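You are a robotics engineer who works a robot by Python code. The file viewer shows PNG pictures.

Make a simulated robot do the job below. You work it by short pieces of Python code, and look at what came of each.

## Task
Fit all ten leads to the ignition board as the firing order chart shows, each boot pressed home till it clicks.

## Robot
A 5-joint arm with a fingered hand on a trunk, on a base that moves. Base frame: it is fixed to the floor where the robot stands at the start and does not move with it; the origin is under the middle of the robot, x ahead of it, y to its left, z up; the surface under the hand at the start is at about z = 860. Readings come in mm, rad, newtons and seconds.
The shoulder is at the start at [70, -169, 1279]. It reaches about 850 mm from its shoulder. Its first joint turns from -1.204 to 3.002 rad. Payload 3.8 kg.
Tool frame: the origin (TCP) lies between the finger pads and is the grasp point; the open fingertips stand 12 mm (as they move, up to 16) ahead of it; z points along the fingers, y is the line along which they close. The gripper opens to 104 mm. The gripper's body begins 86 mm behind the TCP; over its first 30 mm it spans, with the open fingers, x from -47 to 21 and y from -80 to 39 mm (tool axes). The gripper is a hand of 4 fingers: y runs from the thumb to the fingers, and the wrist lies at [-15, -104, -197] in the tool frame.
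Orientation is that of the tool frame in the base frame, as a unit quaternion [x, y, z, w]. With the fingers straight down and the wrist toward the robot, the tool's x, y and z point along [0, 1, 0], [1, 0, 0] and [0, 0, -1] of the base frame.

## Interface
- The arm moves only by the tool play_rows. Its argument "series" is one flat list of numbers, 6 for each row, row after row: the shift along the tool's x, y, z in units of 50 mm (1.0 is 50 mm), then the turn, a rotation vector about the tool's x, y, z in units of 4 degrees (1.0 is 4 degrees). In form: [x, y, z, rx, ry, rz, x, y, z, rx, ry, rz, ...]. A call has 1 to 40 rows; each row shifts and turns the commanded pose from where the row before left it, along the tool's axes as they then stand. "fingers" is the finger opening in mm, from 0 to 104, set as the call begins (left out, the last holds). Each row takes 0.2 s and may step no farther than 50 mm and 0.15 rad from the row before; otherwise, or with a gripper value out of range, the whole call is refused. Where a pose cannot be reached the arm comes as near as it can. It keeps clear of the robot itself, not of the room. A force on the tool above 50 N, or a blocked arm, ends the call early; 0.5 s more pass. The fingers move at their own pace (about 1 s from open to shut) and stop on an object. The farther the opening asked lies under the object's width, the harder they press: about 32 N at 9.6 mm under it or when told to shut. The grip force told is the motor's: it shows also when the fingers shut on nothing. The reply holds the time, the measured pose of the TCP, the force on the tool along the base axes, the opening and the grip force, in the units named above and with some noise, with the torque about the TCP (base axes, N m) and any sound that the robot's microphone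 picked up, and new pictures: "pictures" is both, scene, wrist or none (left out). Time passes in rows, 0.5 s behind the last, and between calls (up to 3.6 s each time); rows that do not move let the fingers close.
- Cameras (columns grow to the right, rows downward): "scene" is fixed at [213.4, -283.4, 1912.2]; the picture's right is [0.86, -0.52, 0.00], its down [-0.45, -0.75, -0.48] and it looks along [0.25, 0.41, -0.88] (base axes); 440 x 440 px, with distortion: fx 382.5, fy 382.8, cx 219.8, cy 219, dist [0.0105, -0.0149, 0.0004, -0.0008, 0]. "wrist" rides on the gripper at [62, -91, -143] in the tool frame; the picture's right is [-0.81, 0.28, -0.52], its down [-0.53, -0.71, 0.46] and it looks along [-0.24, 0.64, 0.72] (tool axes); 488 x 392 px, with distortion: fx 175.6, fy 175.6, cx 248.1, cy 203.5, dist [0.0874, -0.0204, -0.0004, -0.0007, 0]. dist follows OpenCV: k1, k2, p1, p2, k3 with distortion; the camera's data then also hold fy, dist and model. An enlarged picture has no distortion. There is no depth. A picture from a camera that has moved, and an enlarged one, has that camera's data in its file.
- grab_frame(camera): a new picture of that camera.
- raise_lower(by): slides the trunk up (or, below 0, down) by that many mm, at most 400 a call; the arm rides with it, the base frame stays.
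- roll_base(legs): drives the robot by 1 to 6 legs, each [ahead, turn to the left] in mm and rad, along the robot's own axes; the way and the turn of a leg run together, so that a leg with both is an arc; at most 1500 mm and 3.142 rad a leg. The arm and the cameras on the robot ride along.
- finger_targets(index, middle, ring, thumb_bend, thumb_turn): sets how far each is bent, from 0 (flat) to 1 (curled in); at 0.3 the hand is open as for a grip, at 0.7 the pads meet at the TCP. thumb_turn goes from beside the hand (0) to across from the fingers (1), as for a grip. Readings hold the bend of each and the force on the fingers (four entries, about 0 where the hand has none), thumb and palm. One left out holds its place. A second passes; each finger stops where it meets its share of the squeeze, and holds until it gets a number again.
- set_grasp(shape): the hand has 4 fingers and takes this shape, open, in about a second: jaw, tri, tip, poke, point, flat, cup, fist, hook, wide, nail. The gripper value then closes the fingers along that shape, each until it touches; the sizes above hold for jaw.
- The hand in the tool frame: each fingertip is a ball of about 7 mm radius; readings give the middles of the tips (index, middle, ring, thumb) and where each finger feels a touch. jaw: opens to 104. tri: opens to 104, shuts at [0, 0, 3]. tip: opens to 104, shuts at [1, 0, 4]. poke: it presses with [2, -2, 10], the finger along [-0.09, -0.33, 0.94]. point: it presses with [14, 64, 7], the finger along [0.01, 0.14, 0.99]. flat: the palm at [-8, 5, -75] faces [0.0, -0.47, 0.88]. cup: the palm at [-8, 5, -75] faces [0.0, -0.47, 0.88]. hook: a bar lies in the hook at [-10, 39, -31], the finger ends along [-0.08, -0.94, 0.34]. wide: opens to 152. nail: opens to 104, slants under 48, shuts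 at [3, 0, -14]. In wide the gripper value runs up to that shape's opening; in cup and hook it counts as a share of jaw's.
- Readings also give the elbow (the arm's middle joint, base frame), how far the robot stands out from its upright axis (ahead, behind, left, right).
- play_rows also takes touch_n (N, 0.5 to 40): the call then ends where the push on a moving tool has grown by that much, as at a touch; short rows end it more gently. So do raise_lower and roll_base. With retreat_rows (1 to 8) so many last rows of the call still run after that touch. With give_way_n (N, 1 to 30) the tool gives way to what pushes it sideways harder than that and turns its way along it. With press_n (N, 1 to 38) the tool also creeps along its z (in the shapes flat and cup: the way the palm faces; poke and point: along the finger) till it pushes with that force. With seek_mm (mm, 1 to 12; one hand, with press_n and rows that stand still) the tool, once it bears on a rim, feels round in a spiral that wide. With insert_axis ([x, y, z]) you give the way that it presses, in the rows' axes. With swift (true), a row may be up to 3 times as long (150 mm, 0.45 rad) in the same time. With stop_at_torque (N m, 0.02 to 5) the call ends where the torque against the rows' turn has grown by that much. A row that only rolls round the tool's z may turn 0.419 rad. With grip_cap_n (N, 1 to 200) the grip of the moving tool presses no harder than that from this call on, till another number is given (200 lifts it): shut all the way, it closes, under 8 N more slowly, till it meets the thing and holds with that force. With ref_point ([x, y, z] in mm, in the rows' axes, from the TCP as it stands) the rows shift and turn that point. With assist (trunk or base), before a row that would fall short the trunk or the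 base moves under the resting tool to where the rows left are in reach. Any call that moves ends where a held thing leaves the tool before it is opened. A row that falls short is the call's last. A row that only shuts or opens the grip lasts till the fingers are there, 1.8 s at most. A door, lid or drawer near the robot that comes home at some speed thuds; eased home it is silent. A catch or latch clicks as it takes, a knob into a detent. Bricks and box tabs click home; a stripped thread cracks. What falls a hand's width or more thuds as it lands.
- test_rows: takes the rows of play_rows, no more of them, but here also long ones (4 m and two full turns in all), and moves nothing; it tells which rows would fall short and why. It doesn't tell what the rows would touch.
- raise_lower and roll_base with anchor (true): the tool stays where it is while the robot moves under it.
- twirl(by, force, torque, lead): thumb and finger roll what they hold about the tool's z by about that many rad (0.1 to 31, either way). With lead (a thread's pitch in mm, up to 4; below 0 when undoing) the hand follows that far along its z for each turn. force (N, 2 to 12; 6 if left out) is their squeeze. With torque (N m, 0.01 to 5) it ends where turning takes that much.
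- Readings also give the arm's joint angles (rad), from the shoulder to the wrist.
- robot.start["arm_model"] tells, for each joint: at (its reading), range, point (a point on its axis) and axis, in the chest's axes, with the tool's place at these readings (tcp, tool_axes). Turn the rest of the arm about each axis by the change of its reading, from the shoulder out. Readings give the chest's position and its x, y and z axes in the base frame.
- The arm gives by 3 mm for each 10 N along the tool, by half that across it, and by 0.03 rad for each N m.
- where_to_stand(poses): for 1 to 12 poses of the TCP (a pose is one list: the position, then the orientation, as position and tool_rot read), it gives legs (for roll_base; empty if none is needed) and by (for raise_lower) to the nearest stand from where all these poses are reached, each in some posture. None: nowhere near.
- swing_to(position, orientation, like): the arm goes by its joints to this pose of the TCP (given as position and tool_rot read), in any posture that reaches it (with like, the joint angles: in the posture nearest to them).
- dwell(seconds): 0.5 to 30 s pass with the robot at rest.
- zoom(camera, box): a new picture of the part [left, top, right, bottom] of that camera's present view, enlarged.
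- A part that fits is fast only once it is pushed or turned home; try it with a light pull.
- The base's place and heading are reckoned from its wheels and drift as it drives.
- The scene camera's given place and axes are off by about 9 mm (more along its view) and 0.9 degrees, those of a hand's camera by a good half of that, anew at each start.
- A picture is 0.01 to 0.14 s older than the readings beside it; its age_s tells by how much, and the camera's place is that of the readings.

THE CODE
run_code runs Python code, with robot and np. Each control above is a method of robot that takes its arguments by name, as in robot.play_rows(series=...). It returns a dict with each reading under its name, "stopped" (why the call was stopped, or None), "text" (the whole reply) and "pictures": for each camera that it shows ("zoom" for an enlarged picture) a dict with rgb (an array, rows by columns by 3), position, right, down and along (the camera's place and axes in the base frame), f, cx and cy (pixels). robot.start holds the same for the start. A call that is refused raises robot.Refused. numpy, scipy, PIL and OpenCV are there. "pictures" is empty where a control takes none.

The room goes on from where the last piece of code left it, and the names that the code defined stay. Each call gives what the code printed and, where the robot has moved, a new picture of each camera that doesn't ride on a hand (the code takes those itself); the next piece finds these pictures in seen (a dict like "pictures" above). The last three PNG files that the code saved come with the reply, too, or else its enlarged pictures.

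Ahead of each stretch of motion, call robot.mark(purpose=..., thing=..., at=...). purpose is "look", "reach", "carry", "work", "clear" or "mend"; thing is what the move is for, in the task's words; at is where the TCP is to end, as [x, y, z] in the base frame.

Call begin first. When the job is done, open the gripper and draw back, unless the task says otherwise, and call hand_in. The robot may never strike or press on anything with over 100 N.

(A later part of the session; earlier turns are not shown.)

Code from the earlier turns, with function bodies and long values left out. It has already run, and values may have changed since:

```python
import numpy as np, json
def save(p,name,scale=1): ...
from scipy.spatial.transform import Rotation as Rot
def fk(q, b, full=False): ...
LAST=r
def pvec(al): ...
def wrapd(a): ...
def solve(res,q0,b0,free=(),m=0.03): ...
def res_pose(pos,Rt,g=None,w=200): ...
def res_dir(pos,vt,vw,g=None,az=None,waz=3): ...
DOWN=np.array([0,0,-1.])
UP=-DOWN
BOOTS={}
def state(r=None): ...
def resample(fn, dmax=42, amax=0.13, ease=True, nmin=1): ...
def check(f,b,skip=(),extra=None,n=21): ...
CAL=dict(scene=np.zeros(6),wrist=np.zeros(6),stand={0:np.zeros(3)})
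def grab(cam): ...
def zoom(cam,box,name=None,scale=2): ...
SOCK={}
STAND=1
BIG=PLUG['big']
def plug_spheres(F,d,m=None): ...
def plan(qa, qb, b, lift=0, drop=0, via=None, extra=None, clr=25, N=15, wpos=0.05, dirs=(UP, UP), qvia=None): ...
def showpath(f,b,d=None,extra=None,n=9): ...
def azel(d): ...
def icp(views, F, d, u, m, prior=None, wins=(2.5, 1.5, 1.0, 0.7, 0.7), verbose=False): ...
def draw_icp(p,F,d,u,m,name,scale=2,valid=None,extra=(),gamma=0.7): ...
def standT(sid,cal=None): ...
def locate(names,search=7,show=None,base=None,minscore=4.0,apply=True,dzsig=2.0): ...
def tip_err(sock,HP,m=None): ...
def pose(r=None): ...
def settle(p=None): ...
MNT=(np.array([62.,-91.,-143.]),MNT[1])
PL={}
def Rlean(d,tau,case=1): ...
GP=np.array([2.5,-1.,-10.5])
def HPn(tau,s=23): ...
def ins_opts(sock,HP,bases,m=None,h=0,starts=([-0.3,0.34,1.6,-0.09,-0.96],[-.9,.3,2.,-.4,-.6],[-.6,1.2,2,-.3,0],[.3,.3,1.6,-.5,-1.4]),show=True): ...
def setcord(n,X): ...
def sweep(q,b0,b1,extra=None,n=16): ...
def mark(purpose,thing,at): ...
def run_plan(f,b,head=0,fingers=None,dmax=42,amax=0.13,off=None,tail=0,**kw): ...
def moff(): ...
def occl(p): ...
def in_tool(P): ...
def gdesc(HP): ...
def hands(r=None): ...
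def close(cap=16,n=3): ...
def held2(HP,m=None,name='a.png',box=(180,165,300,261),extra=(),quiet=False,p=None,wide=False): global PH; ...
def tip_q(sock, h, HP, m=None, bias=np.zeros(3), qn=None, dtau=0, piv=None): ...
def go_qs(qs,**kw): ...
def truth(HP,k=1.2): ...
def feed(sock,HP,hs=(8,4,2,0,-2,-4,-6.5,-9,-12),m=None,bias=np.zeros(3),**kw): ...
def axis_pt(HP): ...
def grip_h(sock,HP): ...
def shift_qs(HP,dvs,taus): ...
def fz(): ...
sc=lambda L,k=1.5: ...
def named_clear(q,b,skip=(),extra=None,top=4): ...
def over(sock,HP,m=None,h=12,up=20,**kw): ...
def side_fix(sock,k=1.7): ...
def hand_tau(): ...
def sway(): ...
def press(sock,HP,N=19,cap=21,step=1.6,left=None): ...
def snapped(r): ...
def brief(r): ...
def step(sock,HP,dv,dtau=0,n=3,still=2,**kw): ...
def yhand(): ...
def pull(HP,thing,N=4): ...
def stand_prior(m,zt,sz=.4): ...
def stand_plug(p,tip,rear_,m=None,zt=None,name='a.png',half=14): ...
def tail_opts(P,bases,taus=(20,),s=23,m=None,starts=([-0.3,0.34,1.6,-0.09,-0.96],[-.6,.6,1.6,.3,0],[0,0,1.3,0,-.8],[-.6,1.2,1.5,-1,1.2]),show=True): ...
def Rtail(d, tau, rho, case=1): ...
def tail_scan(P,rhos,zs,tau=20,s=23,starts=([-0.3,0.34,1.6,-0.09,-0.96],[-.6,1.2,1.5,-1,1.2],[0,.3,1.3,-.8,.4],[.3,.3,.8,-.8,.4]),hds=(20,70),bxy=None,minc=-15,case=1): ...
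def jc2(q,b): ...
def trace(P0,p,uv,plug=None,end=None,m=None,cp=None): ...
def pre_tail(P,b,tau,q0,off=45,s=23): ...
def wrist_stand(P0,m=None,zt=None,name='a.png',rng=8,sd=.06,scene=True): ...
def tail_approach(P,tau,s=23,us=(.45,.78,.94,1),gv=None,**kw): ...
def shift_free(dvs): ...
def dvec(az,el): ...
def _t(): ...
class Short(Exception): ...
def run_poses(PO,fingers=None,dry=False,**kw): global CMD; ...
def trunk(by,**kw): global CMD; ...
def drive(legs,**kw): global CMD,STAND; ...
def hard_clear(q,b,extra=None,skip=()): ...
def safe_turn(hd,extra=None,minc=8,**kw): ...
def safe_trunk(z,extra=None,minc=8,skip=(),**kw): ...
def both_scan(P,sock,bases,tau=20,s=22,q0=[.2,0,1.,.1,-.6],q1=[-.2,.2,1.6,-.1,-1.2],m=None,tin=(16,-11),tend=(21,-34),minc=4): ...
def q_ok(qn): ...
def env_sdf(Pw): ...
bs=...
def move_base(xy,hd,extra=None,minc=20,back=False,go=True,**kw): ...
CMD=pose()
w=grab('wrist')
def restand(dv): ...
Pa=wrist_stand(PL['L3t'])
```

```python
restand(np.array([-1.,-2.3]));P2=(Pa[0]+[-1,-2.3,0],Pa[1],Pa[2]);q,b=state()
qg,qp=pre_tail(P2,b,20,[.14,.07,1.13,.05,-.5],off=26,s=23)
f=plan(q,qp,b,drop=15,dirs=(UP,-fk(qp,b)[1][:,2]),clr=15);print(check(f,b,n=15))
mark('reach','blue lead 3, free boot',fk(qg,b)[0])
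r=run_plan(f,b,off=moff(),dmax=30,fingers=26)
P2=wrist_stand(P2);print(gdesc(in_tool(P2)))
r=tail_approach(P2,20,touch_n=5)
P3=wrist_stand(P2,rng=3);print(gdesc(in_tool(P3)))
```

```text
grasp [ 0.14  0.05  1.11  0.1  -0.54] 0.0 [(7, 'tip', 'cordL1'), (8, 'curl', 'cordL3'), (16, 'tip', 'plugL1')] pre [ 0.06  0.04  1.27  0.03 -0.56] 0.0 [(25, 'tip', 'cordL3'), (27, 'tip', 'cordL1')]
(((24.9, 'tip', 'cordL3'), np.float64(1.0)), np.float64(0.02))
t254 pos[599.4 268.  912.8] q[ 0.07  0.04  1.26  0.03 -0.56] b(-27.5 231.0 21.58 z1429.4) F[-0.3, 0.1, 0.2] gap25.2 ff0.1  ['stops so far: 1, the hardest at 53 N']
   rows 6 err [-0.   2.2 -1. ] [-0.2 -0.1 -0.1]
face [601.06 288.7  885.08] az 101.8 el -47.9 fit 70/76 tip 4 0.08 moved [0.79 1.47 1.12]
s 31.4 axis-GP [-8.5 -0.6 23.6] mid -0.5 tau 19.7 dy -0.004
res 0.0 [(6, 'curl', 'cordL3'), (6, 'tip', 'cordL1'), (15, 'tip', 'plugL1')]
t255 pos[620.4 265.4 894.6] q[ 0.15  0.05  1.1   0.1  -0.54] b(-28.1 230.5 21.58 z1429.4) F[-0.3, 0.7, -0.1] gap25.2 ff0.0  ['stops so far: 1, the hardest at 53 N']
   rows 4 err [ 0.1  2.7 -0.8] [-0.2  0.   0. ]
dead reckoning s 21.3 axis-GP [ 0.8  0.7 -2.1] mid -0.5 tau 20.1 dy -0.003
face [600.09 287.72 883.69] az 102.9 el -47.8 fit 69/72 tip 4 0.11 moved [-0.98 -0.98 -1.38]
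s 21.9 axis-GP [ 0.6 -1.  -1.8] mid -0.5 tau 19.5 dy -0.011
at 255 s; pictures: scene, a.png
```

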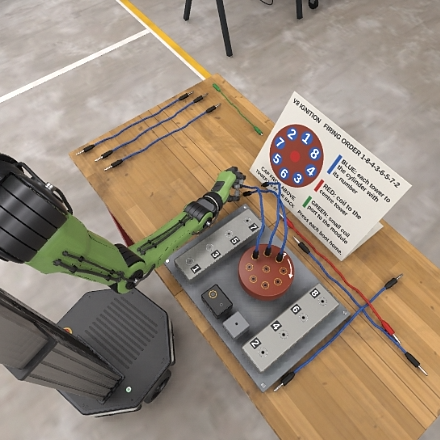

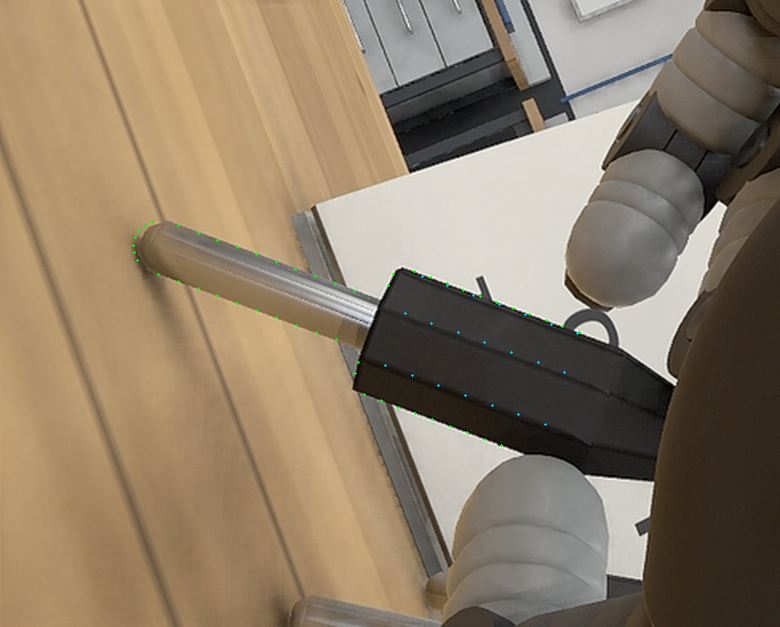

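```python
def roll_of(H): y=np.array([0,1.,0]);return (np.degrees(np.arctan2(y@np.cross(H[1],H[2]),y@H[2]))+22.5)%45-22.5
HP=in_tool(P3);print('roll',roll_of(HP));r=close(16,5);HP=held2(HP,wide=True);print('roll',roll_of(HP))
```

```text
roll -8.004663675315648
t257 pos[620.4 265.1 894.1] q[ 0.15  0.05  1.1   0.1  -0.54] b(-27.8 230.6 21.58 z1429.3) F[0.4, 1.1, -0.4] gap9.0 ff16.0  ['mean force: [0.07, 0.13, 0.32]', 'stops so far: 1, the hardest at 53 N']
  tips [3.0, 11.1, -13.2] [3.6, -14.4, -15.8] ff [14.2, 0.0, 0.0, 0.1, 14.0, 0.0] touch [[1.2, 6.9, -10.6], [2.0, -9.4, -12.2]] M [0.03, 0.02, -0.04]
s 22.0 axis-GP [-0.2  2.6  3.2] mid -1.7 tau 8.3 dy -0.112 tilt 46.5 fit 61/67 tip 4 0.07 tip [53.45 -4.2   0.14]
roll -12.13474508860773
at 257 s; pictures: scene, a.png
```

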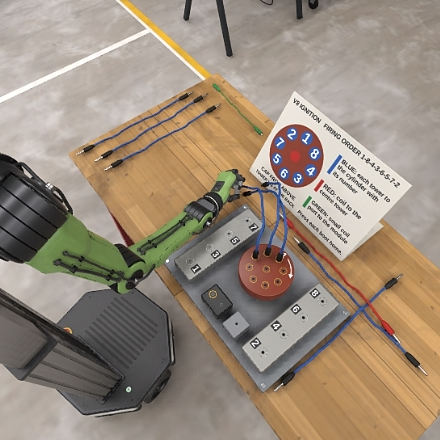

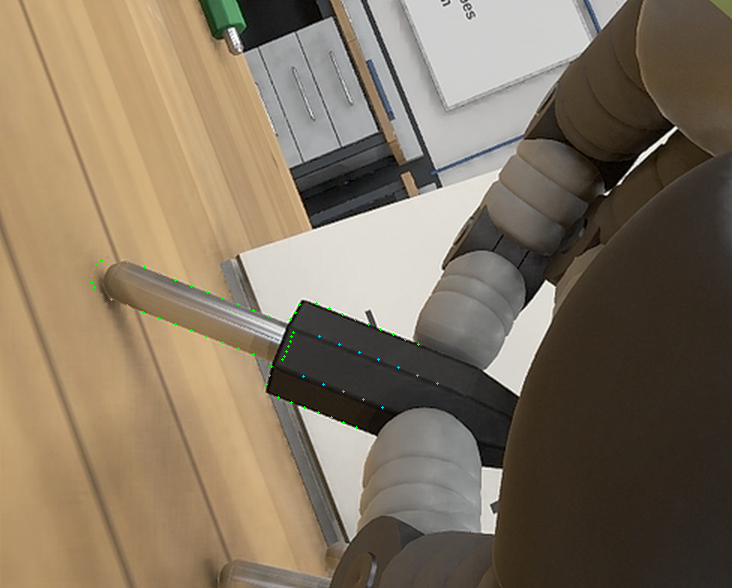

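```python
def held2(HP,m=None,name='a.png',box=(180,165,300,261),extra=(),quiet=False,p=None,wide=False):
    m=m or BIG;p=p or zoom('wrist',box);t,R=settle();B,o=standT(STAND);t=B@t+o;R=B@R;Ft,dt,ut=HP
    ft=np.array(LAST['fingertips']);ym=(ft[0,1]+ft[3,1])/2;vv=occl(p)
    def pr(F,d,u):
        Fl,dl=R.T@(F-t),R.T@d;c=Fl-dl*((Fl-GP)@dl)
        return np.r_[(c[1]-ym-0.4)/.6,(c[2]-GP[2]+.8)/1.5,dl[1]/.05]
    best=None;c0=Ft-dt*((Ft-GP)@dt);s0=(Ft-GP)@dt;cands=[];c0[1]=ym+.4
    for da in(0,-4,4,-9)+((9,-15,-22) if wide else()):
        for ds in(0,2,-2)+((5,9) if wide and abs(da)<5 else()):
            d0=Rot.from_rotvec([0,-np.radians(da),0]).apply(dt);cands.append((c0+d0*(s0+ds),d0))
    y=np.array([0,1.,0])
    for F0,d0 in cands:
        for u0 in(y,ut,Rot.from_rotvec(d0*.35).apply(y)):
            F,d,u,inf=icp([(p,vv)],R@F0+t,R@d0,R@u0,m,pr,(1.6,1.1,.8,.6,.6))
            K=inf['D'][0][1][3];inf['ntip']=int(((K==3)&(np.abs(inf['raw'][0])<.3)&(inf['D'][0][4]>.2)).sum());inf['pc']=(pr(F,d,u)**2).sum()
            inf['sc']=inf['n']+inf['ntip']-60*inf['rms']-.7*(inf['of']-inf['n'])-inf['pc']
            if best is None or inf['sc']>best[3]['sc']: best=(F,d,u,inf)
        if best[3]['n']>.92*best[3]['of'] and best[3]['ntip']>5 and best[3]['pc']<6: break
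    F,d,u,inf=best
    if name: draw_icp(p,F,d,u,m,name,1.5,valid=vv,extra=extra)
    H=R.T@(F-t),R.T@d,R.T@u;global PH;PH=p
    if not quiet: print(gdesc(H),'roll %.0f tilt %.1f fit %d/%d tip %d %.2f'%(roll_of(H),np.degrees(np.arccos(-d[2])),inf['n'],inf['of'],inf['ntip'],inf['rms']),'tip',H[0]+m['pin']*H[1])
    return H
HP=held2(in_tool(P3),name='b.png');setcord('L3',None)
def carry_to(sock,HP,h=35,lift=35,dirn=UP,via=None,qn=None,m=None,clr=18,off=np.zeros(3),go=True,**kw):
    q,b=state();EX=plug_spheres(HP[0],HP[1],m);qh=tip_q(sock+off,h,truth(HP),m,qn=qn);f=plan(q,qh,b,lift=lift,dirs=(dirn,UP),via=via,extra=EX,clr=clr,wpos=.08);showpath(f,b,HP[1],EX,6);print(check(f,b,(),EX,25))
    if go: run_plan(f,b,dmax=28,amax=.1,off=None,**kw) if False else go_qs([f(s) for s in resample(lambda s:fk(f(s),b),28,.1,nmin=3)],**kw);hands()
    return f
f=carry_to(SOCK['c7'],HP,h=38,lift=30,dirn=np.array([-.5,0,.87]),qn=[-.2,.3,1.75,-.2,-1.05],go=False)
```

```text
s 22.6 axis-GP [ 0.   0.6 -0.1] mid -1.7 tau 18.3 dy -0.002 roll -12 tilt 43.4 fit 60/61 tip 4 0.07 tip [52.45 -0.52  5.89]
0.00 [608. 268. 902.] [-0.15  0.67 -0.73] [ 0.15  0.05  1.1   0.1  -0.54] (0.8, 'plug', 'table')
0.20 [596. 268. 924.] [-0.15  0.66 -0.73] [ 0.08  0.05  1.26  0.01 -0.55] (20.2, 'tip', 'cordL1')
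0.40 [585. 246. 944.] [-0.14  0.59 -0.8 ] [ 0.01  0.08  1.42 -0.07 -0.62] (20.1, 'tip', 'cordL1')
0.60 [573. 211. 966.] [-0.1   0.45 -0.89] [-0.07  0.15  1.57 -0.14 -0.73] (17.6, 'plug', 'cordL1')
0.80 [563. 173. 990.] [-0.05  0.24 -0.97] [-0.15  0.25  1.7  -0.21 -0.87] (19.5, 'plug', 'bankL')
1.00 [ 553.  138. 1014.] [ 0. -0. -1.] [-0.23  0.36  1.83 -0.28 -1.01] (28.0, 'tip', 'cordL1')
(((0.8, 'plug', 'table'), np.float64(0.0)), np.float64(0.25))
at 257 s; pictures: b.png
```

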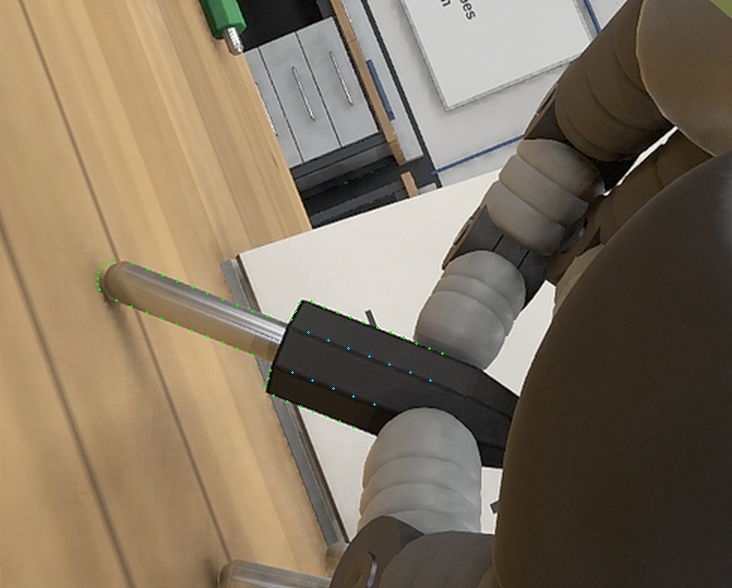

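```python
def run_f(f,dmax=28,amax=.1,head=0,**kw):
    q,b=state();return go_qs([q]*head+[f(s) for s in resample(lambda s:fk(f(s),b),dmax,amax,nmin=2)],**kw)
mark('carry','blue lead 3 to cylinder 7',SOCK['c7']+[14,0,18])
r=run_f(f);hands();HP=held2(HP,wide=True)
locate(['c7','c5','t5','t6'],show='b.png')
print(tip_err(SOCK['c7'],truth(HP)))
```

```text
t260 pos[ 565.3  133.6 1012.8] q[-0.23  0.36  1.83 -0.28 -1.01] b(-28.1 230.6 21.58 z1429.3) F[0.6, 0.0, 0.1] gap9.3 ff16.2  ['stops so far: 1, the hardest at 53 N']
   rows 10 err [-1.3  1.7 -0.1] [-0.   0.  -0.3]
  tips [3.0, 11.1, -13.2] [2.9, -14.1, -14.8] ff [14.0, 0.1, 0.1, 0.1, 13.8, 0.0] touch [[2.4, 5.8, -10.8], [2.3, -9.7, -11.7]] M [-0.03, 0.01, -0.01]
s 22.7 axis-GP [ 0.2  0.2 -0.5] mid -1.5 tau 20.7 dy 0.032 roll -9 tilt 2.9 fit 57/62 tip 7 0.11 tip [51.91  0.81  7.59]
locate: shift [-1.04 -1.65 -0.38] turn -0.03 {'c7': 0.01, 'c5': 0.01}
[ 1.03 -2.04 38.92]
at 260 s; pictures: scene, a.png, b.png
```

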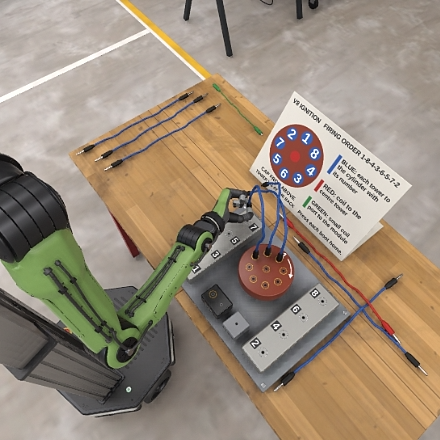

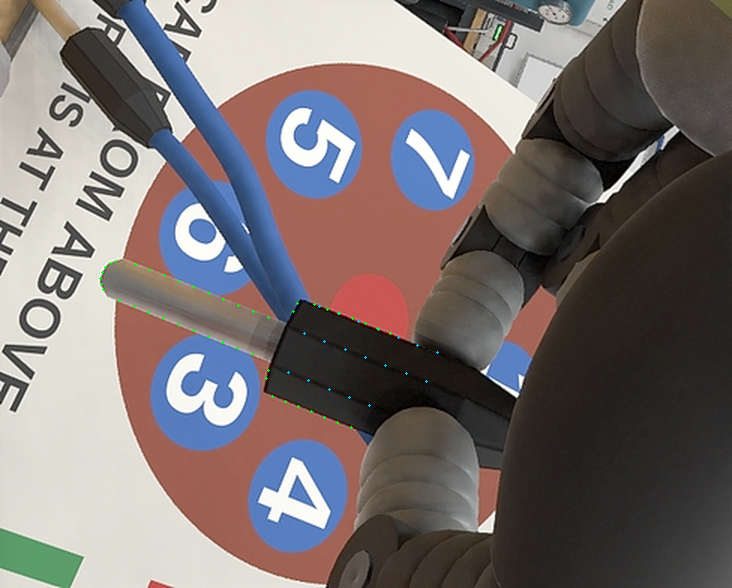

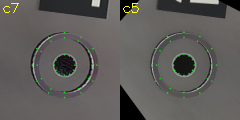

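```python
def brief(r):
    q,b=state(r);s='t%.0f pos%s q%s b(%.1f %.1f %.2f z%.1f) F%s gap%.1f ff%.1f'%(r['time_s'],np.round(r['position'],1),q,b[0],b[1],np.degrees(b[2]),b[3],r['wrist_force'],r['finger_gap'],r['finger_force'])
    known=('time_s','position','tool_rot','wrist_force','moment','finger_gap','finger_force','shape','bend','finger forces','fingertips','joint angles','elbow','trunk travel','robot x, y','stands out','chest','touch','joints allow','stopped in','stops so far: 1, the hardest at 53')
    ex=[l for l in r['text'].split('\n') if not l.startswith(known)]
    print(s,'| STOP: '+r['stopped'][:70] if r['stopped'] else '',ex if ex else '')
HP=over(SOCK['c7'],HP,h=10,up=9)
```

```text
(((9.0, 'plug', 'bankL'), np.float64(1.0)), np.float64(0.51))
t261 pos[568.  135.6 983.6] q[-0.2   0.31  1.75 -0.28 -1.05] b(-29.4 230.0 21.57 z1429.3) F[0.5, 0.0, 0.3] gap9.3 ff16.1  
   rows 3 err [-0.   1.1 -0. ] [-0.2 -0.2  0.1]
  tips [3.0, 11.1, -13.2] [2.9, -14.1, -14.8] ff [13.9, 0.0, 0.1, 0.0, 13.7, 0.0] touch [[1.5, 5.7, -10.6], [2.4, -8.3, -12.2]] M [0.01, 0.02, -0.02]
s 22.7 axis-GP [ 0.1  0.2 -0.3] mid -1.5 tau 20.0 dy 0.024 roll -9 tilt 0.4 fit 56/63 tip 6 0.11 tip [52.11  0.48  7.24]
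tip-socket [-1.57  0.39 10.6 ]
px per mm [[5.9, -3.1], [-3.8, -5.2], [0.4, -3.3]]
at 261 s; pictures: scene, a.png, b.png
```

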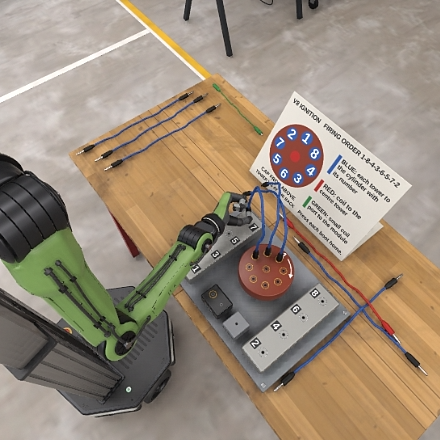

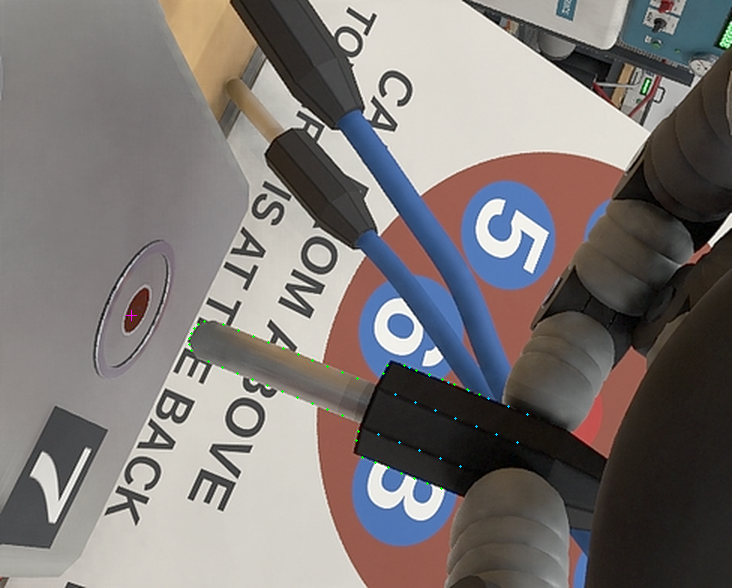

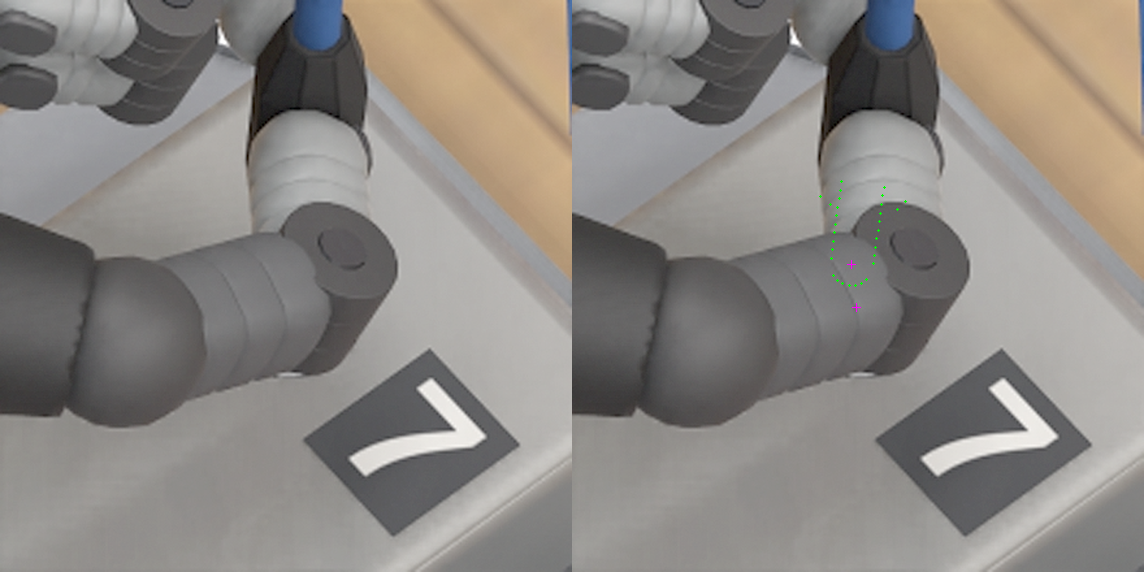

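```python
def stepA(sock,HP,tau=22,left=7,F1=9,cap=21,m=None):
    c,s=axis_pt(HP);h0=grip_h(sock,HP)[2];t0=hand_tau();dF=F1-fz()[2];dv=side_fix(sock)*.7;n=6
    D=np.array([0,0,s+left-h0-.45*dF])-.3*dF*yhand();U=np.arange(1,n+1)/n
    qs=shift_qs(HP,[dv*min(1,2*u)+D*np.array([u*u,u*u,u]) for u in U],t0+(max(tau,t0)-t0)*np.minimum(1,U*1.5))
    print('clear',[hard_clear(q_,state()[1],None,('tip',)) for q_ in qs[1::2]]);r=go_qs(qs+[qs[-1]]*2,fingers=0,grip_cap_n=cap);hands();settle();print('  grip pt',grip_h(sock,HP),'s %.1f'%s);side_fix(sock);return r
mark('work','blue lead 3 into cylinder 7',SOCK['c7']+[14,0,18])
r=feed(SOCK['c7'],HP,hs=(6,3.5,1.5,-.5,-2.5,-5,-8,-11))
if r['stopped'] is None and fz()[2]<5:
    r=stepA(SOCK['c7'],HP,tau=27)
z=zoom('wrist',(195,180,295,260),'a.png',1.2)
```

```text
clear (13.0, 'cam', 'bankL')
t263 pos[569.2 136.3 961.8] q[-0.18  0.29  1.66 -0.21 -1.07] b(-29.5 230.3 21.58 z1429.3) F[-0.2, -0.5, 1.0] gap9.0 ff16.2  
   rows 8 err [-0.1  2.2 -0.3] [-0.1  0.   0. ]
  tips [3.0, 11.1, -13.2] [2.9, -14.1, -14.8] ff [14.9, 0.0, 0.0, 0.1, 13.5, 0.0] touch [[1.3, 6.4, -9.7], [1.6, -9.5, -13.6]] M [-0.04, 0.03, 0.02]
tip-socket [  1.22  -0.81 -11.14]
  moment at pin [-0.02  0.01] shift [0.1 0.2]
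clear [(18, 'cam', 'bankL'), (20, 'thenar', 'bankL'), (15, 'thenar', 'bankL')]
t264 pos[569.1 135.5 952.2] q[-0.16  0.28  1.67 -0.32 -0.99] b(-30.1 231.7 21.59 z1428.4) F[0.3, 4.9, 9.8] gap9.0 ff20.9  ['mean force: [0.27, 3.67, 9.82]']
   rows 8 err [0.9 4.  6.7] [-0.5 -0.5  0.5]
  tips [4.1, 11.1, -13.8] [2.2, -14.4, -15.2] ff [20.7, 0.1, 0.0, 0.0, 17.8, 0.0] touch [[6.1, 6.9, -11.4], [2.2, -9.3, -14.0]] M [0.12, 0.05, -0.04]
  grip pt [ 0.77 -0.06 32.92] s 22.8
  moment at pin [-0.06 -0.04] shift [-0.5  0.7]
at 264 s; pictures: scene, a.png
```

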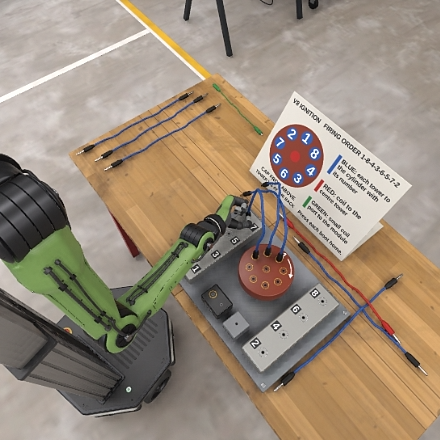

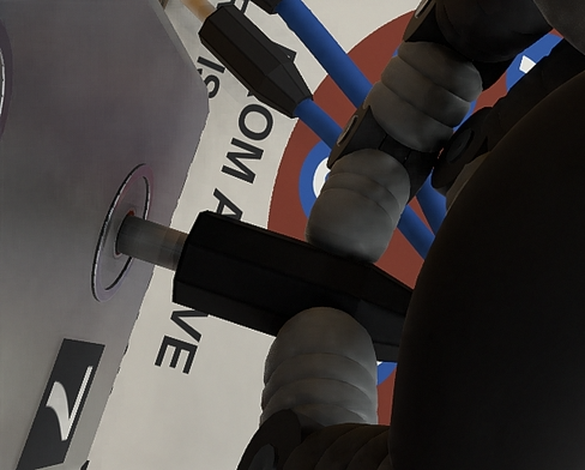

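```python
def stepB(sock,HP,left=None,N=18,lat=.2):
    c,s=axis_pt(HP);left=grip_h(sock,HP)[2]-s+1 if left is None else left;dF=N-fz()[2];dv=side_fix(sock);t0=hand_tau();D=np.array([0,0,-left-.48*dF])-lat*dF*yhand();n=max(3,int(np.ceil(-D[2]/2)));U=np.arange(1,n+1)/n
    qs=shift_qs(HP,[dv*min(1,3*u)+D*np.array([u*u,u*u,u]) for u in U],[t0]*n);print('clear',hard_clear(qs[-3],state()[1],None,('tip',)))
    r=go_qs(qs+[qs[-1]]*2);hands();settle();print('  grip pt',grip_h(sock,HP),'s %.1f'%s);side_fix(sock);return r
r=stepB(SOCK['c7'],HP)
z=zoom('wrist',(195,180,295,260),'a.png',1.2)
```

```text
moment at pin [-0.06 -0.04] shift [-0.5  0.7]
clear (7, 'cam', 'bankL')
t266 pos[567.7 136.6 939.9] q[-0.15  0.27  1.61 -0.27 -1.  ] b(-30.4 231.7 21.58 z1429.6) F[0.7, 1.5, 15.6] gap9.1 ff20.9  ['mean force: [0.66, 1.59, 14.71]', 'heard: snap']
   rows 10 err [0.6 5.9 9.5] [-0.5 -0.6  0.5]
  tips [4.1, 11.1, -13.8] [2.2, -14.4, -15.2] ff [20.2, 0.0, 0.0, 0.0, 19.9, 0.1] touch [[4.6, 7.0, -11.2], [1.0, -9.1, -11.4]] M [0.1, 0.12, 0.01]
  grip pt [ 0.53  0.1  18.96] s 22.8
  moment at pin [0.02 0.01] shift [ 0.1 -0.3]
at 266 s; pictures: scene, a.png
```

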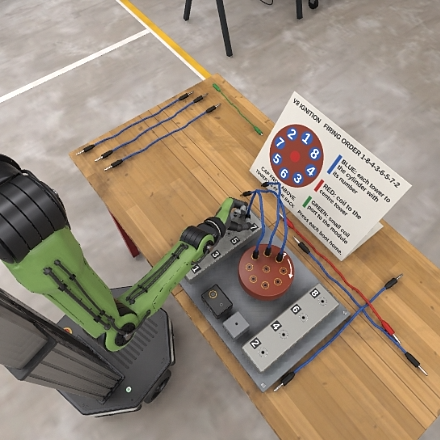

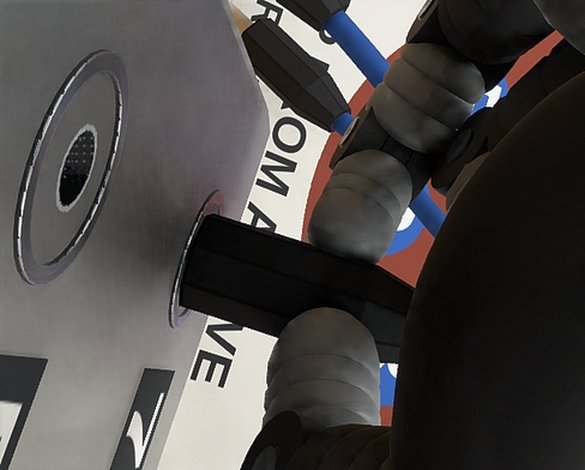

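```python
r=pull(HP,'the boot in cylinder 7');BOOTS['c7']=SOCK['c7']
pz=zoom('scene',(215,165,315,265),'a.png',2)
def pick_best(g,Rg,bxy,zs,starts,hds=(0,45,90),show=True,minq3=.3,skip=('tip','finger','thumb','curl','thenar')):
    out=[]
    for z in zs:
        got=[]
        for hd in hds:
            for q0 in starts:
                q_,b_,e=solve(res_pose(g,Rg,GP),q0,[*bxy,np.radians(hd),z],[2],m=.06)
                if e<2 and q_[2]>minq3 and all(np.abs(q_-x).max()>.15 for x in got):
                    got.append(q_);out.append((q_,b_))
                    if show: print('   z',z,'hd %.0f'%wrapd(np.degrees(b_[2])),q_,'sv%.0f'%jc2(q_,b_),named_clear(q_,b_,skip,None,2))
    return out
ST=([.5,.8,.8,-1.3,2],[0,.3,1.5,-1,.4],[-.5,1.,1.5,-.8,1.5],[0,.3,1.5,-.3,.9])
F,d,u=PL['b8F']
for bxy in((25,-200),(40,-300)):
    print(bxy,'b8F');pick_best(F-23*d,Rlean(d,20),bxy,(1430,1350,1270),ST)
    print(' swept');pick_best(np.array([800,-390,885.]),Rlean(dvec(-10,0),20),bxy,(1350,1270),ST)
```

```text
t268 pos[567.9 137.6 941.1] q[-0.15  0.27  1.63 -0.3  -1.01] b(-29.9 229.9 21.57 z1428.5) F[-2.1, -1.1, 3.0] gap9.4 ff20.7  ['mean force: [-1.62, -1.82, 3.22]']
   rows 6 err [-1.1  2.3  1.5] [-0.3 -0.2  0.1]
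moved [-0.87  0.74  1.35]
(25, -200) b8F
   z 1350 hd 63 [ 0.34  0.79  0.71 -1.32  2.32] sv35 [(7, 'cam', 'chart'), (29, 'palm', 'table')]
   z 1270 hd 58 [ 0.37  0.81  1.03 -1.59  2.23] sv43 [(7, 'cam', 'chart'), (29, 'palm', 'table')]
 swept
   z 1350 hd 51 [ 0.46  0.81  0.57 -1.33  2.27] sv40 [(49, 'palm', 'table'), (121, 'wrist', 'chart')]
   z 1270 hd 46 [ 0.47  0.83  0.92 -1.62  2.18] sv47 [(49, 'palm', 'table'), (121, 'wrist', 'chart')]
(40, -300) b8F
   z 1350 hd 71 [ 0.38  0.78  0.66 -1.39  2.42] sv32 [(7, 'cam', 'chart'), (29, 'palm', 'table')]
   z 1270 hd 66 [ 0.39  0.8   1.   -1.68  2.33] sv38 [(7, 'cam', 'chart'), (29, 'palm', 'table')]
 swept
   z 1350 hd 56 [ 0.4   0.76  0.76 -1.52  2.39] sv29 [(49, 'palm', 'table'), (122, 'wrist', 'chart')]
   z 1270 hd 52 [ 0.43  0.79  1.04 -1.78  2.3 ] sv35 [(49, 'palm', 'table'), (122, 'wrist', 'chart')]
at 268 s; pictures: scene, a.png
```

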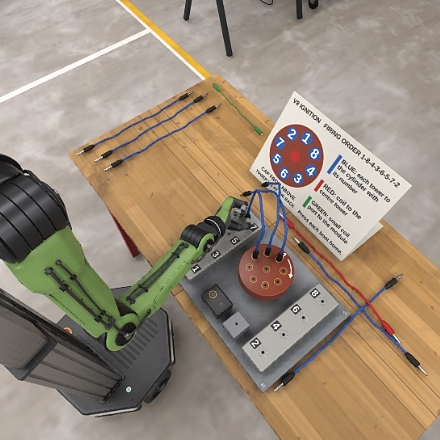

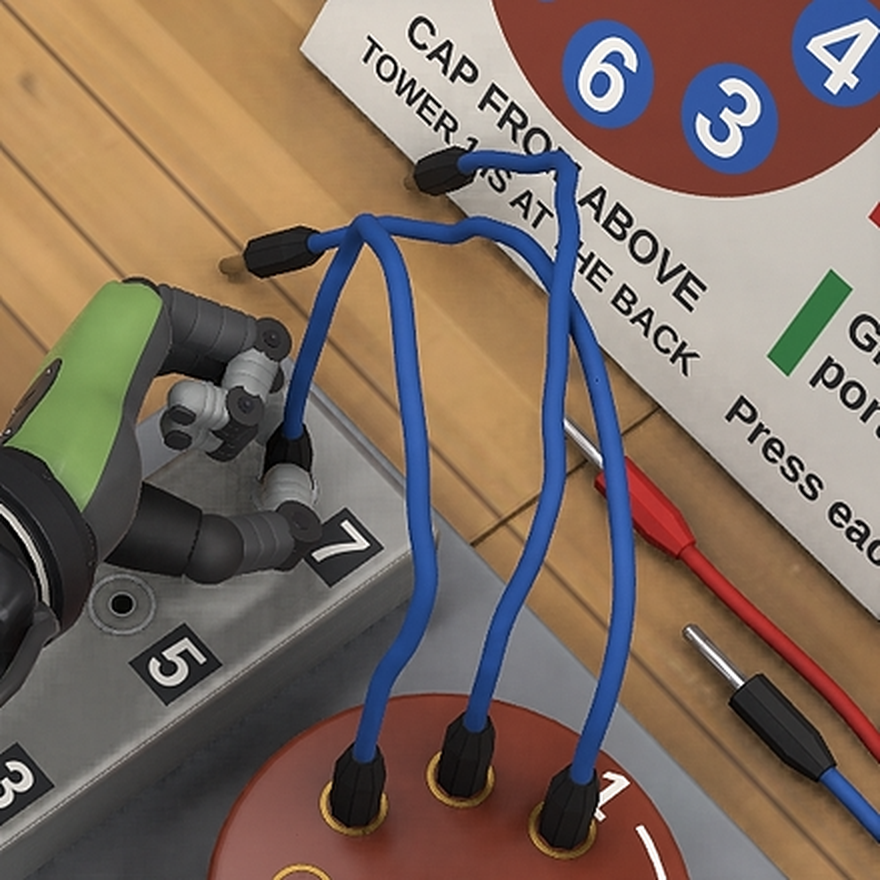

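```python
def pull(HP,thing,N=4):
    t,R=pose();mark('work','light pull on '+thing,t+[0,0,2])
    for i in range(2):
        tau=hand_tau();F=fz();k=(F[2]+N)*(np.array([0,0,.55])+.2*yhand())+F*[.5,.5,0]
        qs=shift_qs(HP,[k*s for s in((.35,.7,.9,1) if k[2]>5 else(.6,1))],[tau]*4);r=go_qs(qs+[qs[-1]]*2);t1,_=settle()
        if fz()[2]<-1.8: break
    print('moved',t1-t);return r
r=pull(HP,'the boot in cylinder 7')
z=zoom('wrist',(195,180,295,260),'a.png',1)
X7,_=trace(SOCK['t7']+[0,0,40],pz,sc([(366,760),(378,690),(410,640),(425,580),(415,450),(400,290),(385,240),(366,218),(345,250),(315,330),(294,435)],2),end=(SOCK['c7']+[0,0,40],DOWN));setcord('L7',X7[:-3]);print(X7[::2].round().astype(int).tolist())
print('t8');
for z_ in(1430,1350):
  for q_,b_ in ins_opts(SOCK['t8'],HPn(20),[(25,-200,hd,z_) for hd in(35,45,55)],h=-30,show=False): print(z_,round(np.degrees(b_[2])),q_,'zaz %.0f'%azel(fk(q_,b_)[1][:,2])[0],named_clear(q_,b_,(),None,3))
print('c8')
for z_ in(1430,1350):
  for q_,b_ in ins_opts(SOCK['c8'],HPn(20),[(25,-200,hd,z_) for hd in(25,35,45)],h=-30,show=False): print(z_,round(np.degrees(b_[2])),q_,'zaz %.0f'%azel(fk(q_,b_)[1][:,2])[0],named_clear(q_,b_,(),None,3))
for tp,az,el in(((560,-335),-88,-52),((620,-325),-75,-52),((480,-325),-103,-52)):
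    d_=dvec(az,el);Pn=(np.r_[tp,863]-27*d_,d_,np.cross(d_,UP));print(tp);tail_opts(Pn,[(25,-200,hd,1400) for hd in(15,25,35)],taus=(20,),starts=([-.3,.3,1.5,0,-1.8],))
```

```text
t269 pos[567.1 137.9 941. ] q[-0.15  0.27  1.64 -0.31 -1.01] b(-28.1 229.8 21.59 z1429.5) F[-0.6, -0.3, -4.8] gap8.8 ff21.3  ['mean force: [-0.64, -1.33, -4.65]']
   rows 4 err [-1.6  2.2 -2.6] [-0.2  0.1 -0.1]
moved [ 0.86 -0.54  2.17]
top 1116 rms 2.3
[[503, 27, 987], [506, 25, 1031], [514, 31, 1074], [528, 55, 1108], [546, 93, 1116], [558, 127, 1091], [561, 143, 1050], [558, 145, 1006], [554, 143, 962], [554, 143, 922]]
t8
1430 35 [-0.19 -0.06  1.72 -0.23 -1.42] zaz -3 [(1, 'tip', 'boott1'), (3, 'finger', 'boott2'), (4, 'thenar', 'cap')]
1430 45 [-0.3   0.22  1.79 -0.19 -1.14] zaz 7 [(4, 'thenar', 'cap'), (5, 'tip', 'boott1'), (8, 'finger', 'boott2')]
1430 55 [-0.48  0.57  1.76  0.05 -0.83] zaz 24 [(4, 'thenar', 'cap'), (11, 'tip', 'boott1'), (17, 'cam', 'bankR')]
1350 35 [-0.19 -0.08  2.   -0.52 -1.44] zaz -3 [(1, 'tip', 'boott1'), (3, 'finger', 'boott2'), (4, 'thenar', 'cap')]
1350 45 [-0.32  0.3   2.07 -0.46 -1.06] zaz 7 [(4, 'thenar', 'cap'), (5, 'tip', 'boott1'), (9, 'finger', 'boott2')]
1350 55 [-0.61  0.99  1.9   0.19 -0.56] zaz 42 [(7, 'thenar', 'cap'), (17, 'cam', 'bankR'), (18, 'tip', 'boott1')]
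c8
1430 25 [-0.13  0.03  1.57 -0.15 -1.32] zaz -14 [(-8, 'cam', 'bankR'), (23, 'palm', 'cap'), (37, 'cam', 'plate')]
1430 35 [-0.25  0.29  1.63 -0.09 -1.07] zaz -4 [(4, 'thenar', 'bankR'), (27, 'finger', 'cap'), (37, 'cam', 'plate')]
1430 45 [-0.43  0.59  1.59  0.16 -0.8 ] zaz 12 [(4, 'thenar', 'bankR'), (30, 'finger', 'cap'), (45, 'cam', 'plate')]
1350 25 [-0.15  0.04  1.88 -0.43 -1.31] zaz -14 [(-8, 'cam', 'bankR'), (23, 'palm', 'cap'), (37, 'cam', 'plate')]
1350 35 [-0.3   0.4   1.93 -0.34 -0.96] zaz -3 [(4, 'thenar', 'bankR'), (27, 'finger', 'cap'), (37, 'cam', 'plate')]
1350 45 [-0.57  0.94  1.77  0.24 -0.57] zaz 27 [(7, 'thenar', 'bankR'), (36, 'finger', 'cap'), (49, 'thenar', 'plate')]
(560, -335)
0 (25, -200, 15, 1400) tau 20 [-0.22  0.09  1.69 -0.41 -1.93] z [-20.  -9.] roll 12 elbow [ 102. -386. 1063.] [(4, 'finger', 'table'), (11, 'finger', 'plate'), (24, 'palm', 'bankR')]
1 (25, -200, 25, 1400) tau 20 [-0.34  0.33  1.78 -0.46 -1.64] z [-14. -13.] roll 5 elbow [ 135. -456. 1087.] [(6, 'finger', 'table'), (14, 'finger', 'plate'), (28, 'palm', 'bankR')]
2 (25, -200, 35, 1400) tau 20 [-0.52  0.61  1.84 -0.44 -1.29] z [ -8. -18.] roll -4 elbow [ 198. -522. 1144.] [(8, 'finger', 'table'), (16, 'finger', 'plate'), (33, 'palm', 'bankR')]
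(620, -325)
0 (25, -200, 15, 1400) tau 20 [-0.08  0.09  1.44 -0.13 -1.96] z [-19.  -0.] roll -17 elbow [ 147. -373. 1061.] [(3, 'finger', 'table'), (5, 'palm', 'plate'), (22, 'palm', 'bankR')]
1 (25, -200, 25, 1400) tau 20 [-0.21  0.32  1.57 -0.23 -1.7 ] z [-12.  -5.] roll 19 elbow [ 171. -436. 1078.] [(3, 'finger', 'table'), (11, 'finger', 'plate'), (26, 'palm', 'bankR')]
2 (25, -200, 35, 1400) tau 20 [-0.39  0.58  1.65 -0.25 -1.39] z [ -5. -10.] roll 9 elbow [ 221. -498. 1127.] [(5, 'finger', 'table'), (14, 'finger', 'plate'), (32, 'palm', 'bankR')]
(480, -325)
0 (25, -200, 15, 1400) tau 20 [-0.36  0.02  1.92 -0.67 -1.93] z [-22. -19.] roll -5 elbow [  49. -377. 1072.] [(-6, 'finger', 'plate'), (8, 'finger', 'table'), (8, 'palm', 'bankR')]
1 (25, -200, 25, 1400) tau 20 [-0.47  0.26  1.99 -0.68 -1.61] z [-18. -22.] roll -10 elbow [  86. -454. 1094.] [(-5, 'finger', 'plate'), (9, 'finger', 'table'), (12, 'palm', 'bankR')]
2 (25, -200, 35, 1400) tau 20 [-0.64  0.53  2.03 -0.64 -1.25] z [-12. -26.] roll -17 elbow [ 156. -526. 1147.] [(-2, 'finger', 'plate'), (11, 'finger', 'table'), (17, 'palm', 'bankR')]
at 269 s; pictures: scene, a.png
```

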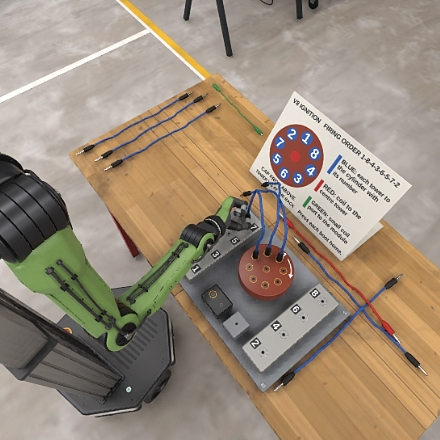

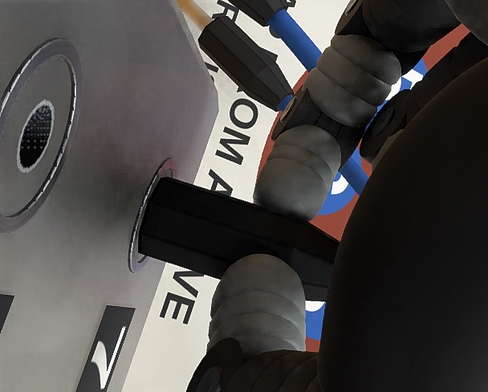

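```python
def leave(qn,thing,opening=26,lift=35,via=None,clr=25,go=True,dmax=42,amax=.13):
    settle();q,b=state();t,R=pose();f=plan(q,qn,b,lift=lift,dirs=(-R[:,2],UP),via=via,clr=clr);showpath(f,b,None,None,6)
    if go:
        global CMD
        F=fz();CMD=(t-F*[.5,.5,.55],R);mark('clear',thing,fk(qn,b)[0]);run_plan(f,b,head=1,fingers=opening,off=moff(),dmax=dmax,amax=amax);settle();CMD=pose()
    return f
q,b=state();bR=np.array([25,-200,np.radians(61),b[3]])
qT,_,e=solve(res_dir(np.array([420,-60,1040.]),pvec(60),DOWN,g=GP),[-.55,.35,2.05,-.4,-.9],bR);print(qT,e,fk(qT,b)[0],fk(qT,bR,True)[2][2])
f=leave(qT,'blue lead 3, boot in cylinder 7',go=False)
def _t():
    b1=b.copy();b1[2]=np.radians(97);b2=b1.copy();b2[:2]=bR[:2];print([sweep(qT,u,v,None,20)[0] for u,v in((b,b1),(b1,b2),(b2,bR))])
_t()
```

```text
[-0.96  1.34  1.97  0.51 -0.58] 1.094833487544481e-05 [ 373.54   94.27 1036.92] [ 473.88 -421.68 1361.13]
0.00 [556. 141. 946.]  [-0.15  0.27  1.64 -0.31 -1.01] (0.6, 'curl', 'bootc7')
0.20 [527. 151. 962.]  [-0.24  0.26  1.77 -0.34 -0.98] (24.6, 'tip', 'bootc7')
0.40 [498. 131. 981.]  [-0.37  0.36  1.86 -0.2  -0.91] (32.6, 'cam', 'bankL')
0.60 [ 459.  102. 1006.]  [-0.57  0.59  1.94  0.01 -0.8 ] (51.0, 'cam', 'coil')
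0.80 [ 414.   87. 1028.]  [-0.77  0.94  1.97  0.26 -0.69] (81.6, 'tip', 'cordL7')
1.00 [ 363.   85. 1041.]  [-0.96  1.34  1.97  0.51 -0.58] (109.5, 'tip', 'bankL')
[(81.5, 'wrist', 'cordL7'), (70.2, 'fore', 'cordL7'), (55.5, 'fore', 'cordL7')]
at 269 s; pictures: none, as the robot has not moved
```

```python
def sockets_seen(q,b):
    t,R=fk(q,b);O=t+R@MNT[0];Rc=R@MNT[1];out=[]
    for n,X in SOCK.items():
        if n in BOOTS: continue
        c=(X-O)@Rc
        if c[2]>30:
            u,v=248+175.6*c[0]/c[2],203+175.6*c[1]/c[2]
            if 25<u<225 and 25<v<367 and (O-X)[2]/np.linalg.norm(O-X)>.3: out.append(n)
    return out
F,d,u=PL['b8F'];(qg,bg),=pick_best(F-23*d,Rlean(d,20),(25,-200),(1340,),ST[:1],hds=(60,));bR=bg.copy();bR[3]=b[3]
for qT in([-0.45,0.5,2.05,-0.45,-0.6],[-0.6,0.7,2.0,-0.2,-0.6],[-0.7,0.8,2.0,-0.1,-0.5]):
    qT=np.array(qT);b1=b.copy();b1[2]=np.radians(97);b2=b1.copy();b2[:2]=bR[:2];t,R=fk(qT,bR)
    print(qT,t.round(),np.round(azel(R[:,2])),sockets_seen(qT,bR),[sweep(qT,u_,v,None,20)[0] for u_,v in((b,b1),(b1,b2),(b2,bR))])
f2=plan(qT,qg,bR,clr=35,N=19);showpath(f2,bR,None,None,9);print(named_clear(qg,bR),fk(qg,bg,True)[2].round())
```

```text
z 1340 hd 62 [ 0.34  0.79  0.76 -1.36  2.31] sv35 [(7, 'cam', 'chart'), (29, 'palm', 'table')]
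[-0.45  0.5   2.05 -0.45 -0.6 ] [498.  40. 998.] [ 22. -35.] ['c1', 'c3', 'c5', 't8', 't4', 't3', 't6', 't5', 'tc', 'coil'] [(58.1, 'tip', 'boott7'), (98.9, 'cam', 'bankL'), (5.9, 'tip', 'cordL7')]
[-0.6  0.7  2.  -0.2 -0.6] [503.   1. 990.] [ 30. -31.] ['t8', 't4', 't3', 't6', 't5', 'tc', 'coil', 'gc'] [(44.4, 'tip', 'cap'), (67.6, 'thenar', 'bankL'), (9.9, 'tip', 'boott7')]
[-0.7  0.8  2.  -0.1 -0.5] [488. -24. 983.] [ 35. -35.] ['t8', 't4', 't3', 't6', 'tc', 'coil', 'gc', 'gm'] [(44.9, 'tip', 'cap'), (59.2, 'thenar', 'bankL'), (25.7, 'tip', 'boott7')]
0.00 [478. -32. 988.]  [-0.7  0.8  2.  -0.1 -0.5] (32.3, 'tip', 'cap')
0.12 [559. -65. 983.]  [-0.7   1.07  1.89 -0.17 -0.2 ] (9.5, 'tip', 'boott1')
0.25 [668. -95. 969.]  [-0.5   1.    1.66 -0.38  0.1 ] (51.1, 'thenar', 'bankR')
0.38 [685. -89. 946.]  [-0.33  0.86  1.56 -0.58  0.43] (37.0, 'thumb', 'bankR')
0.50 [701. -99. 931.]  [-0.22  0.8   1.48 -0.78  0.78] (33.4, 'thumb', 'bankR')
0.62 [ 730. -160.  906.]  [-0.13  0.78  1.28 -0.96  1.17] (30.7, 'palm', 'chart')
0.75 [ 765. -182.  911.]  [ 0.03  0.77  1.07 -1.09  1.55] (31.6, 'thenar', 'chart')
0.88 [ 793. -199.  933.]  [ 0.19  0.78  0.91 -1.23  1.93] (51.1, 'thenar', 'chart')
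1.00 [ 810. -215.  960.]  [ 0.34  0.79  0.76 -1.36  2.31] (38.1, 'cam', 'chart')
[(38, 'cam', 'chart'), (91, 'tip', 'table'), (135, 'palm', 'bankR'), (137, 'curl', 'plate')] [[ 146. -186. 1340.]
 [ 207. -218. 1340.]
 [ 470. -237. 1124.]
 [ 714. -120. 1033.]
 [ 734. -152.  992.]]
at 269 s; pictures: none, as the robot has not moved
```

```python
qT=np.array([-0.78,0.85,2.17,-0.25,-0.45]);t,R=fk(qT,bR)
print(t.round(),np.round(azel(R[:,2])),sockets_seen(qT,bR),[sweep(qT,u_,v,None,20)[0] for u_,v in((b,b1),(b1,b2),(b2,bR))])
f=leave(qT,'blue lead 3, boot in cylinder 7',opening=28)
mark('reach','right-hand blue lead, far boot',fk(qg,bg)[0])
r=move_base((25,-200),np.degrees(bg[2]),back=True);settle();CMD=pose()
locate(sockets_seen(*state()),search=14,show='b.png')
```

```text
[ 450.  -30. 1001.] [ 35. -39.] ['t8', 't4', 't3', 't6', 't5', 'tc', 'coil', 'gc', 'gm'] [(76.2, 'tip', 'bankL'), (80.7, 'tip', 'bankL'), (53.2, 'tip', 'cap')]
0.00 [556. 141. 946.]  [-0.15  0.27  1.64 -0.31 -1.01] (0.6, 'curl', 'bootc7')
0.20 [529. 151. 959.]  [-0.22  0.25  1.77 -0.39 -0.99] (22.3, 'tip', 'bootc7')
0.40 [510. 142. 970.]  [-0.29  0.29  1.85 -0.39 -0.92] (31.9, 'tip', 'bootc7')
0.60 [476. 117. 983.]  [-0.43  0.42  1.96 -0.35 -0.78] (47.1, 'tip', 'cap')
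0.80 [437.  95. 997.]  [-0.6   0.61  2.07 -0.3  -0.62] (59.9, 'tip', 'cap')
1.00 [ 393.   85. 1008.]  [-0.78  0.85  2.17 -0.25 -0.45] (76.2, 'tip', 'bankL')
t272 pos[405.   85.4 998.8] q[-0.78  0.84  2.16 -0.25 -0.46] b(-29.4 229.4 21.58 z1429.6) F[0.6, 0.4, 1.3] gap28.3 ff0.1  
   rows 7 err [-1.1  0.5 -2.4] [ 0.1 -0.2  0.1]
[ 76. -35.] 433 [(75, 'tip', 'bankL'), (80, 'tip', 'bankL'), (52, 'tip', 'cap')] [(74.8, 'tip', 'bankL'), (79.6, 'tip', 'bankL'), (51.9, 'tip', 'cap')]
t280 pos[445.3 -43.2 998.5] q[-0.78  0.84  2.16 -0.25 -0.46] b(15.0 -200.3 60.43 z1428.5) F[0.3, 0.2, 0.2] gap28.3 ff0.0  
locate: shift [ 5.11  9.14 -0.31] turn 0.64 {'t8': 0.04, 't4': 0.08, 't3': 0.04, 't6': 0.05, 't5': 0.02, 'tc': 0.03, 'coil': 0.16, 'gc': 0.07, 'gm': 1.25}
at 280 s; pictures: scene, b.png
```

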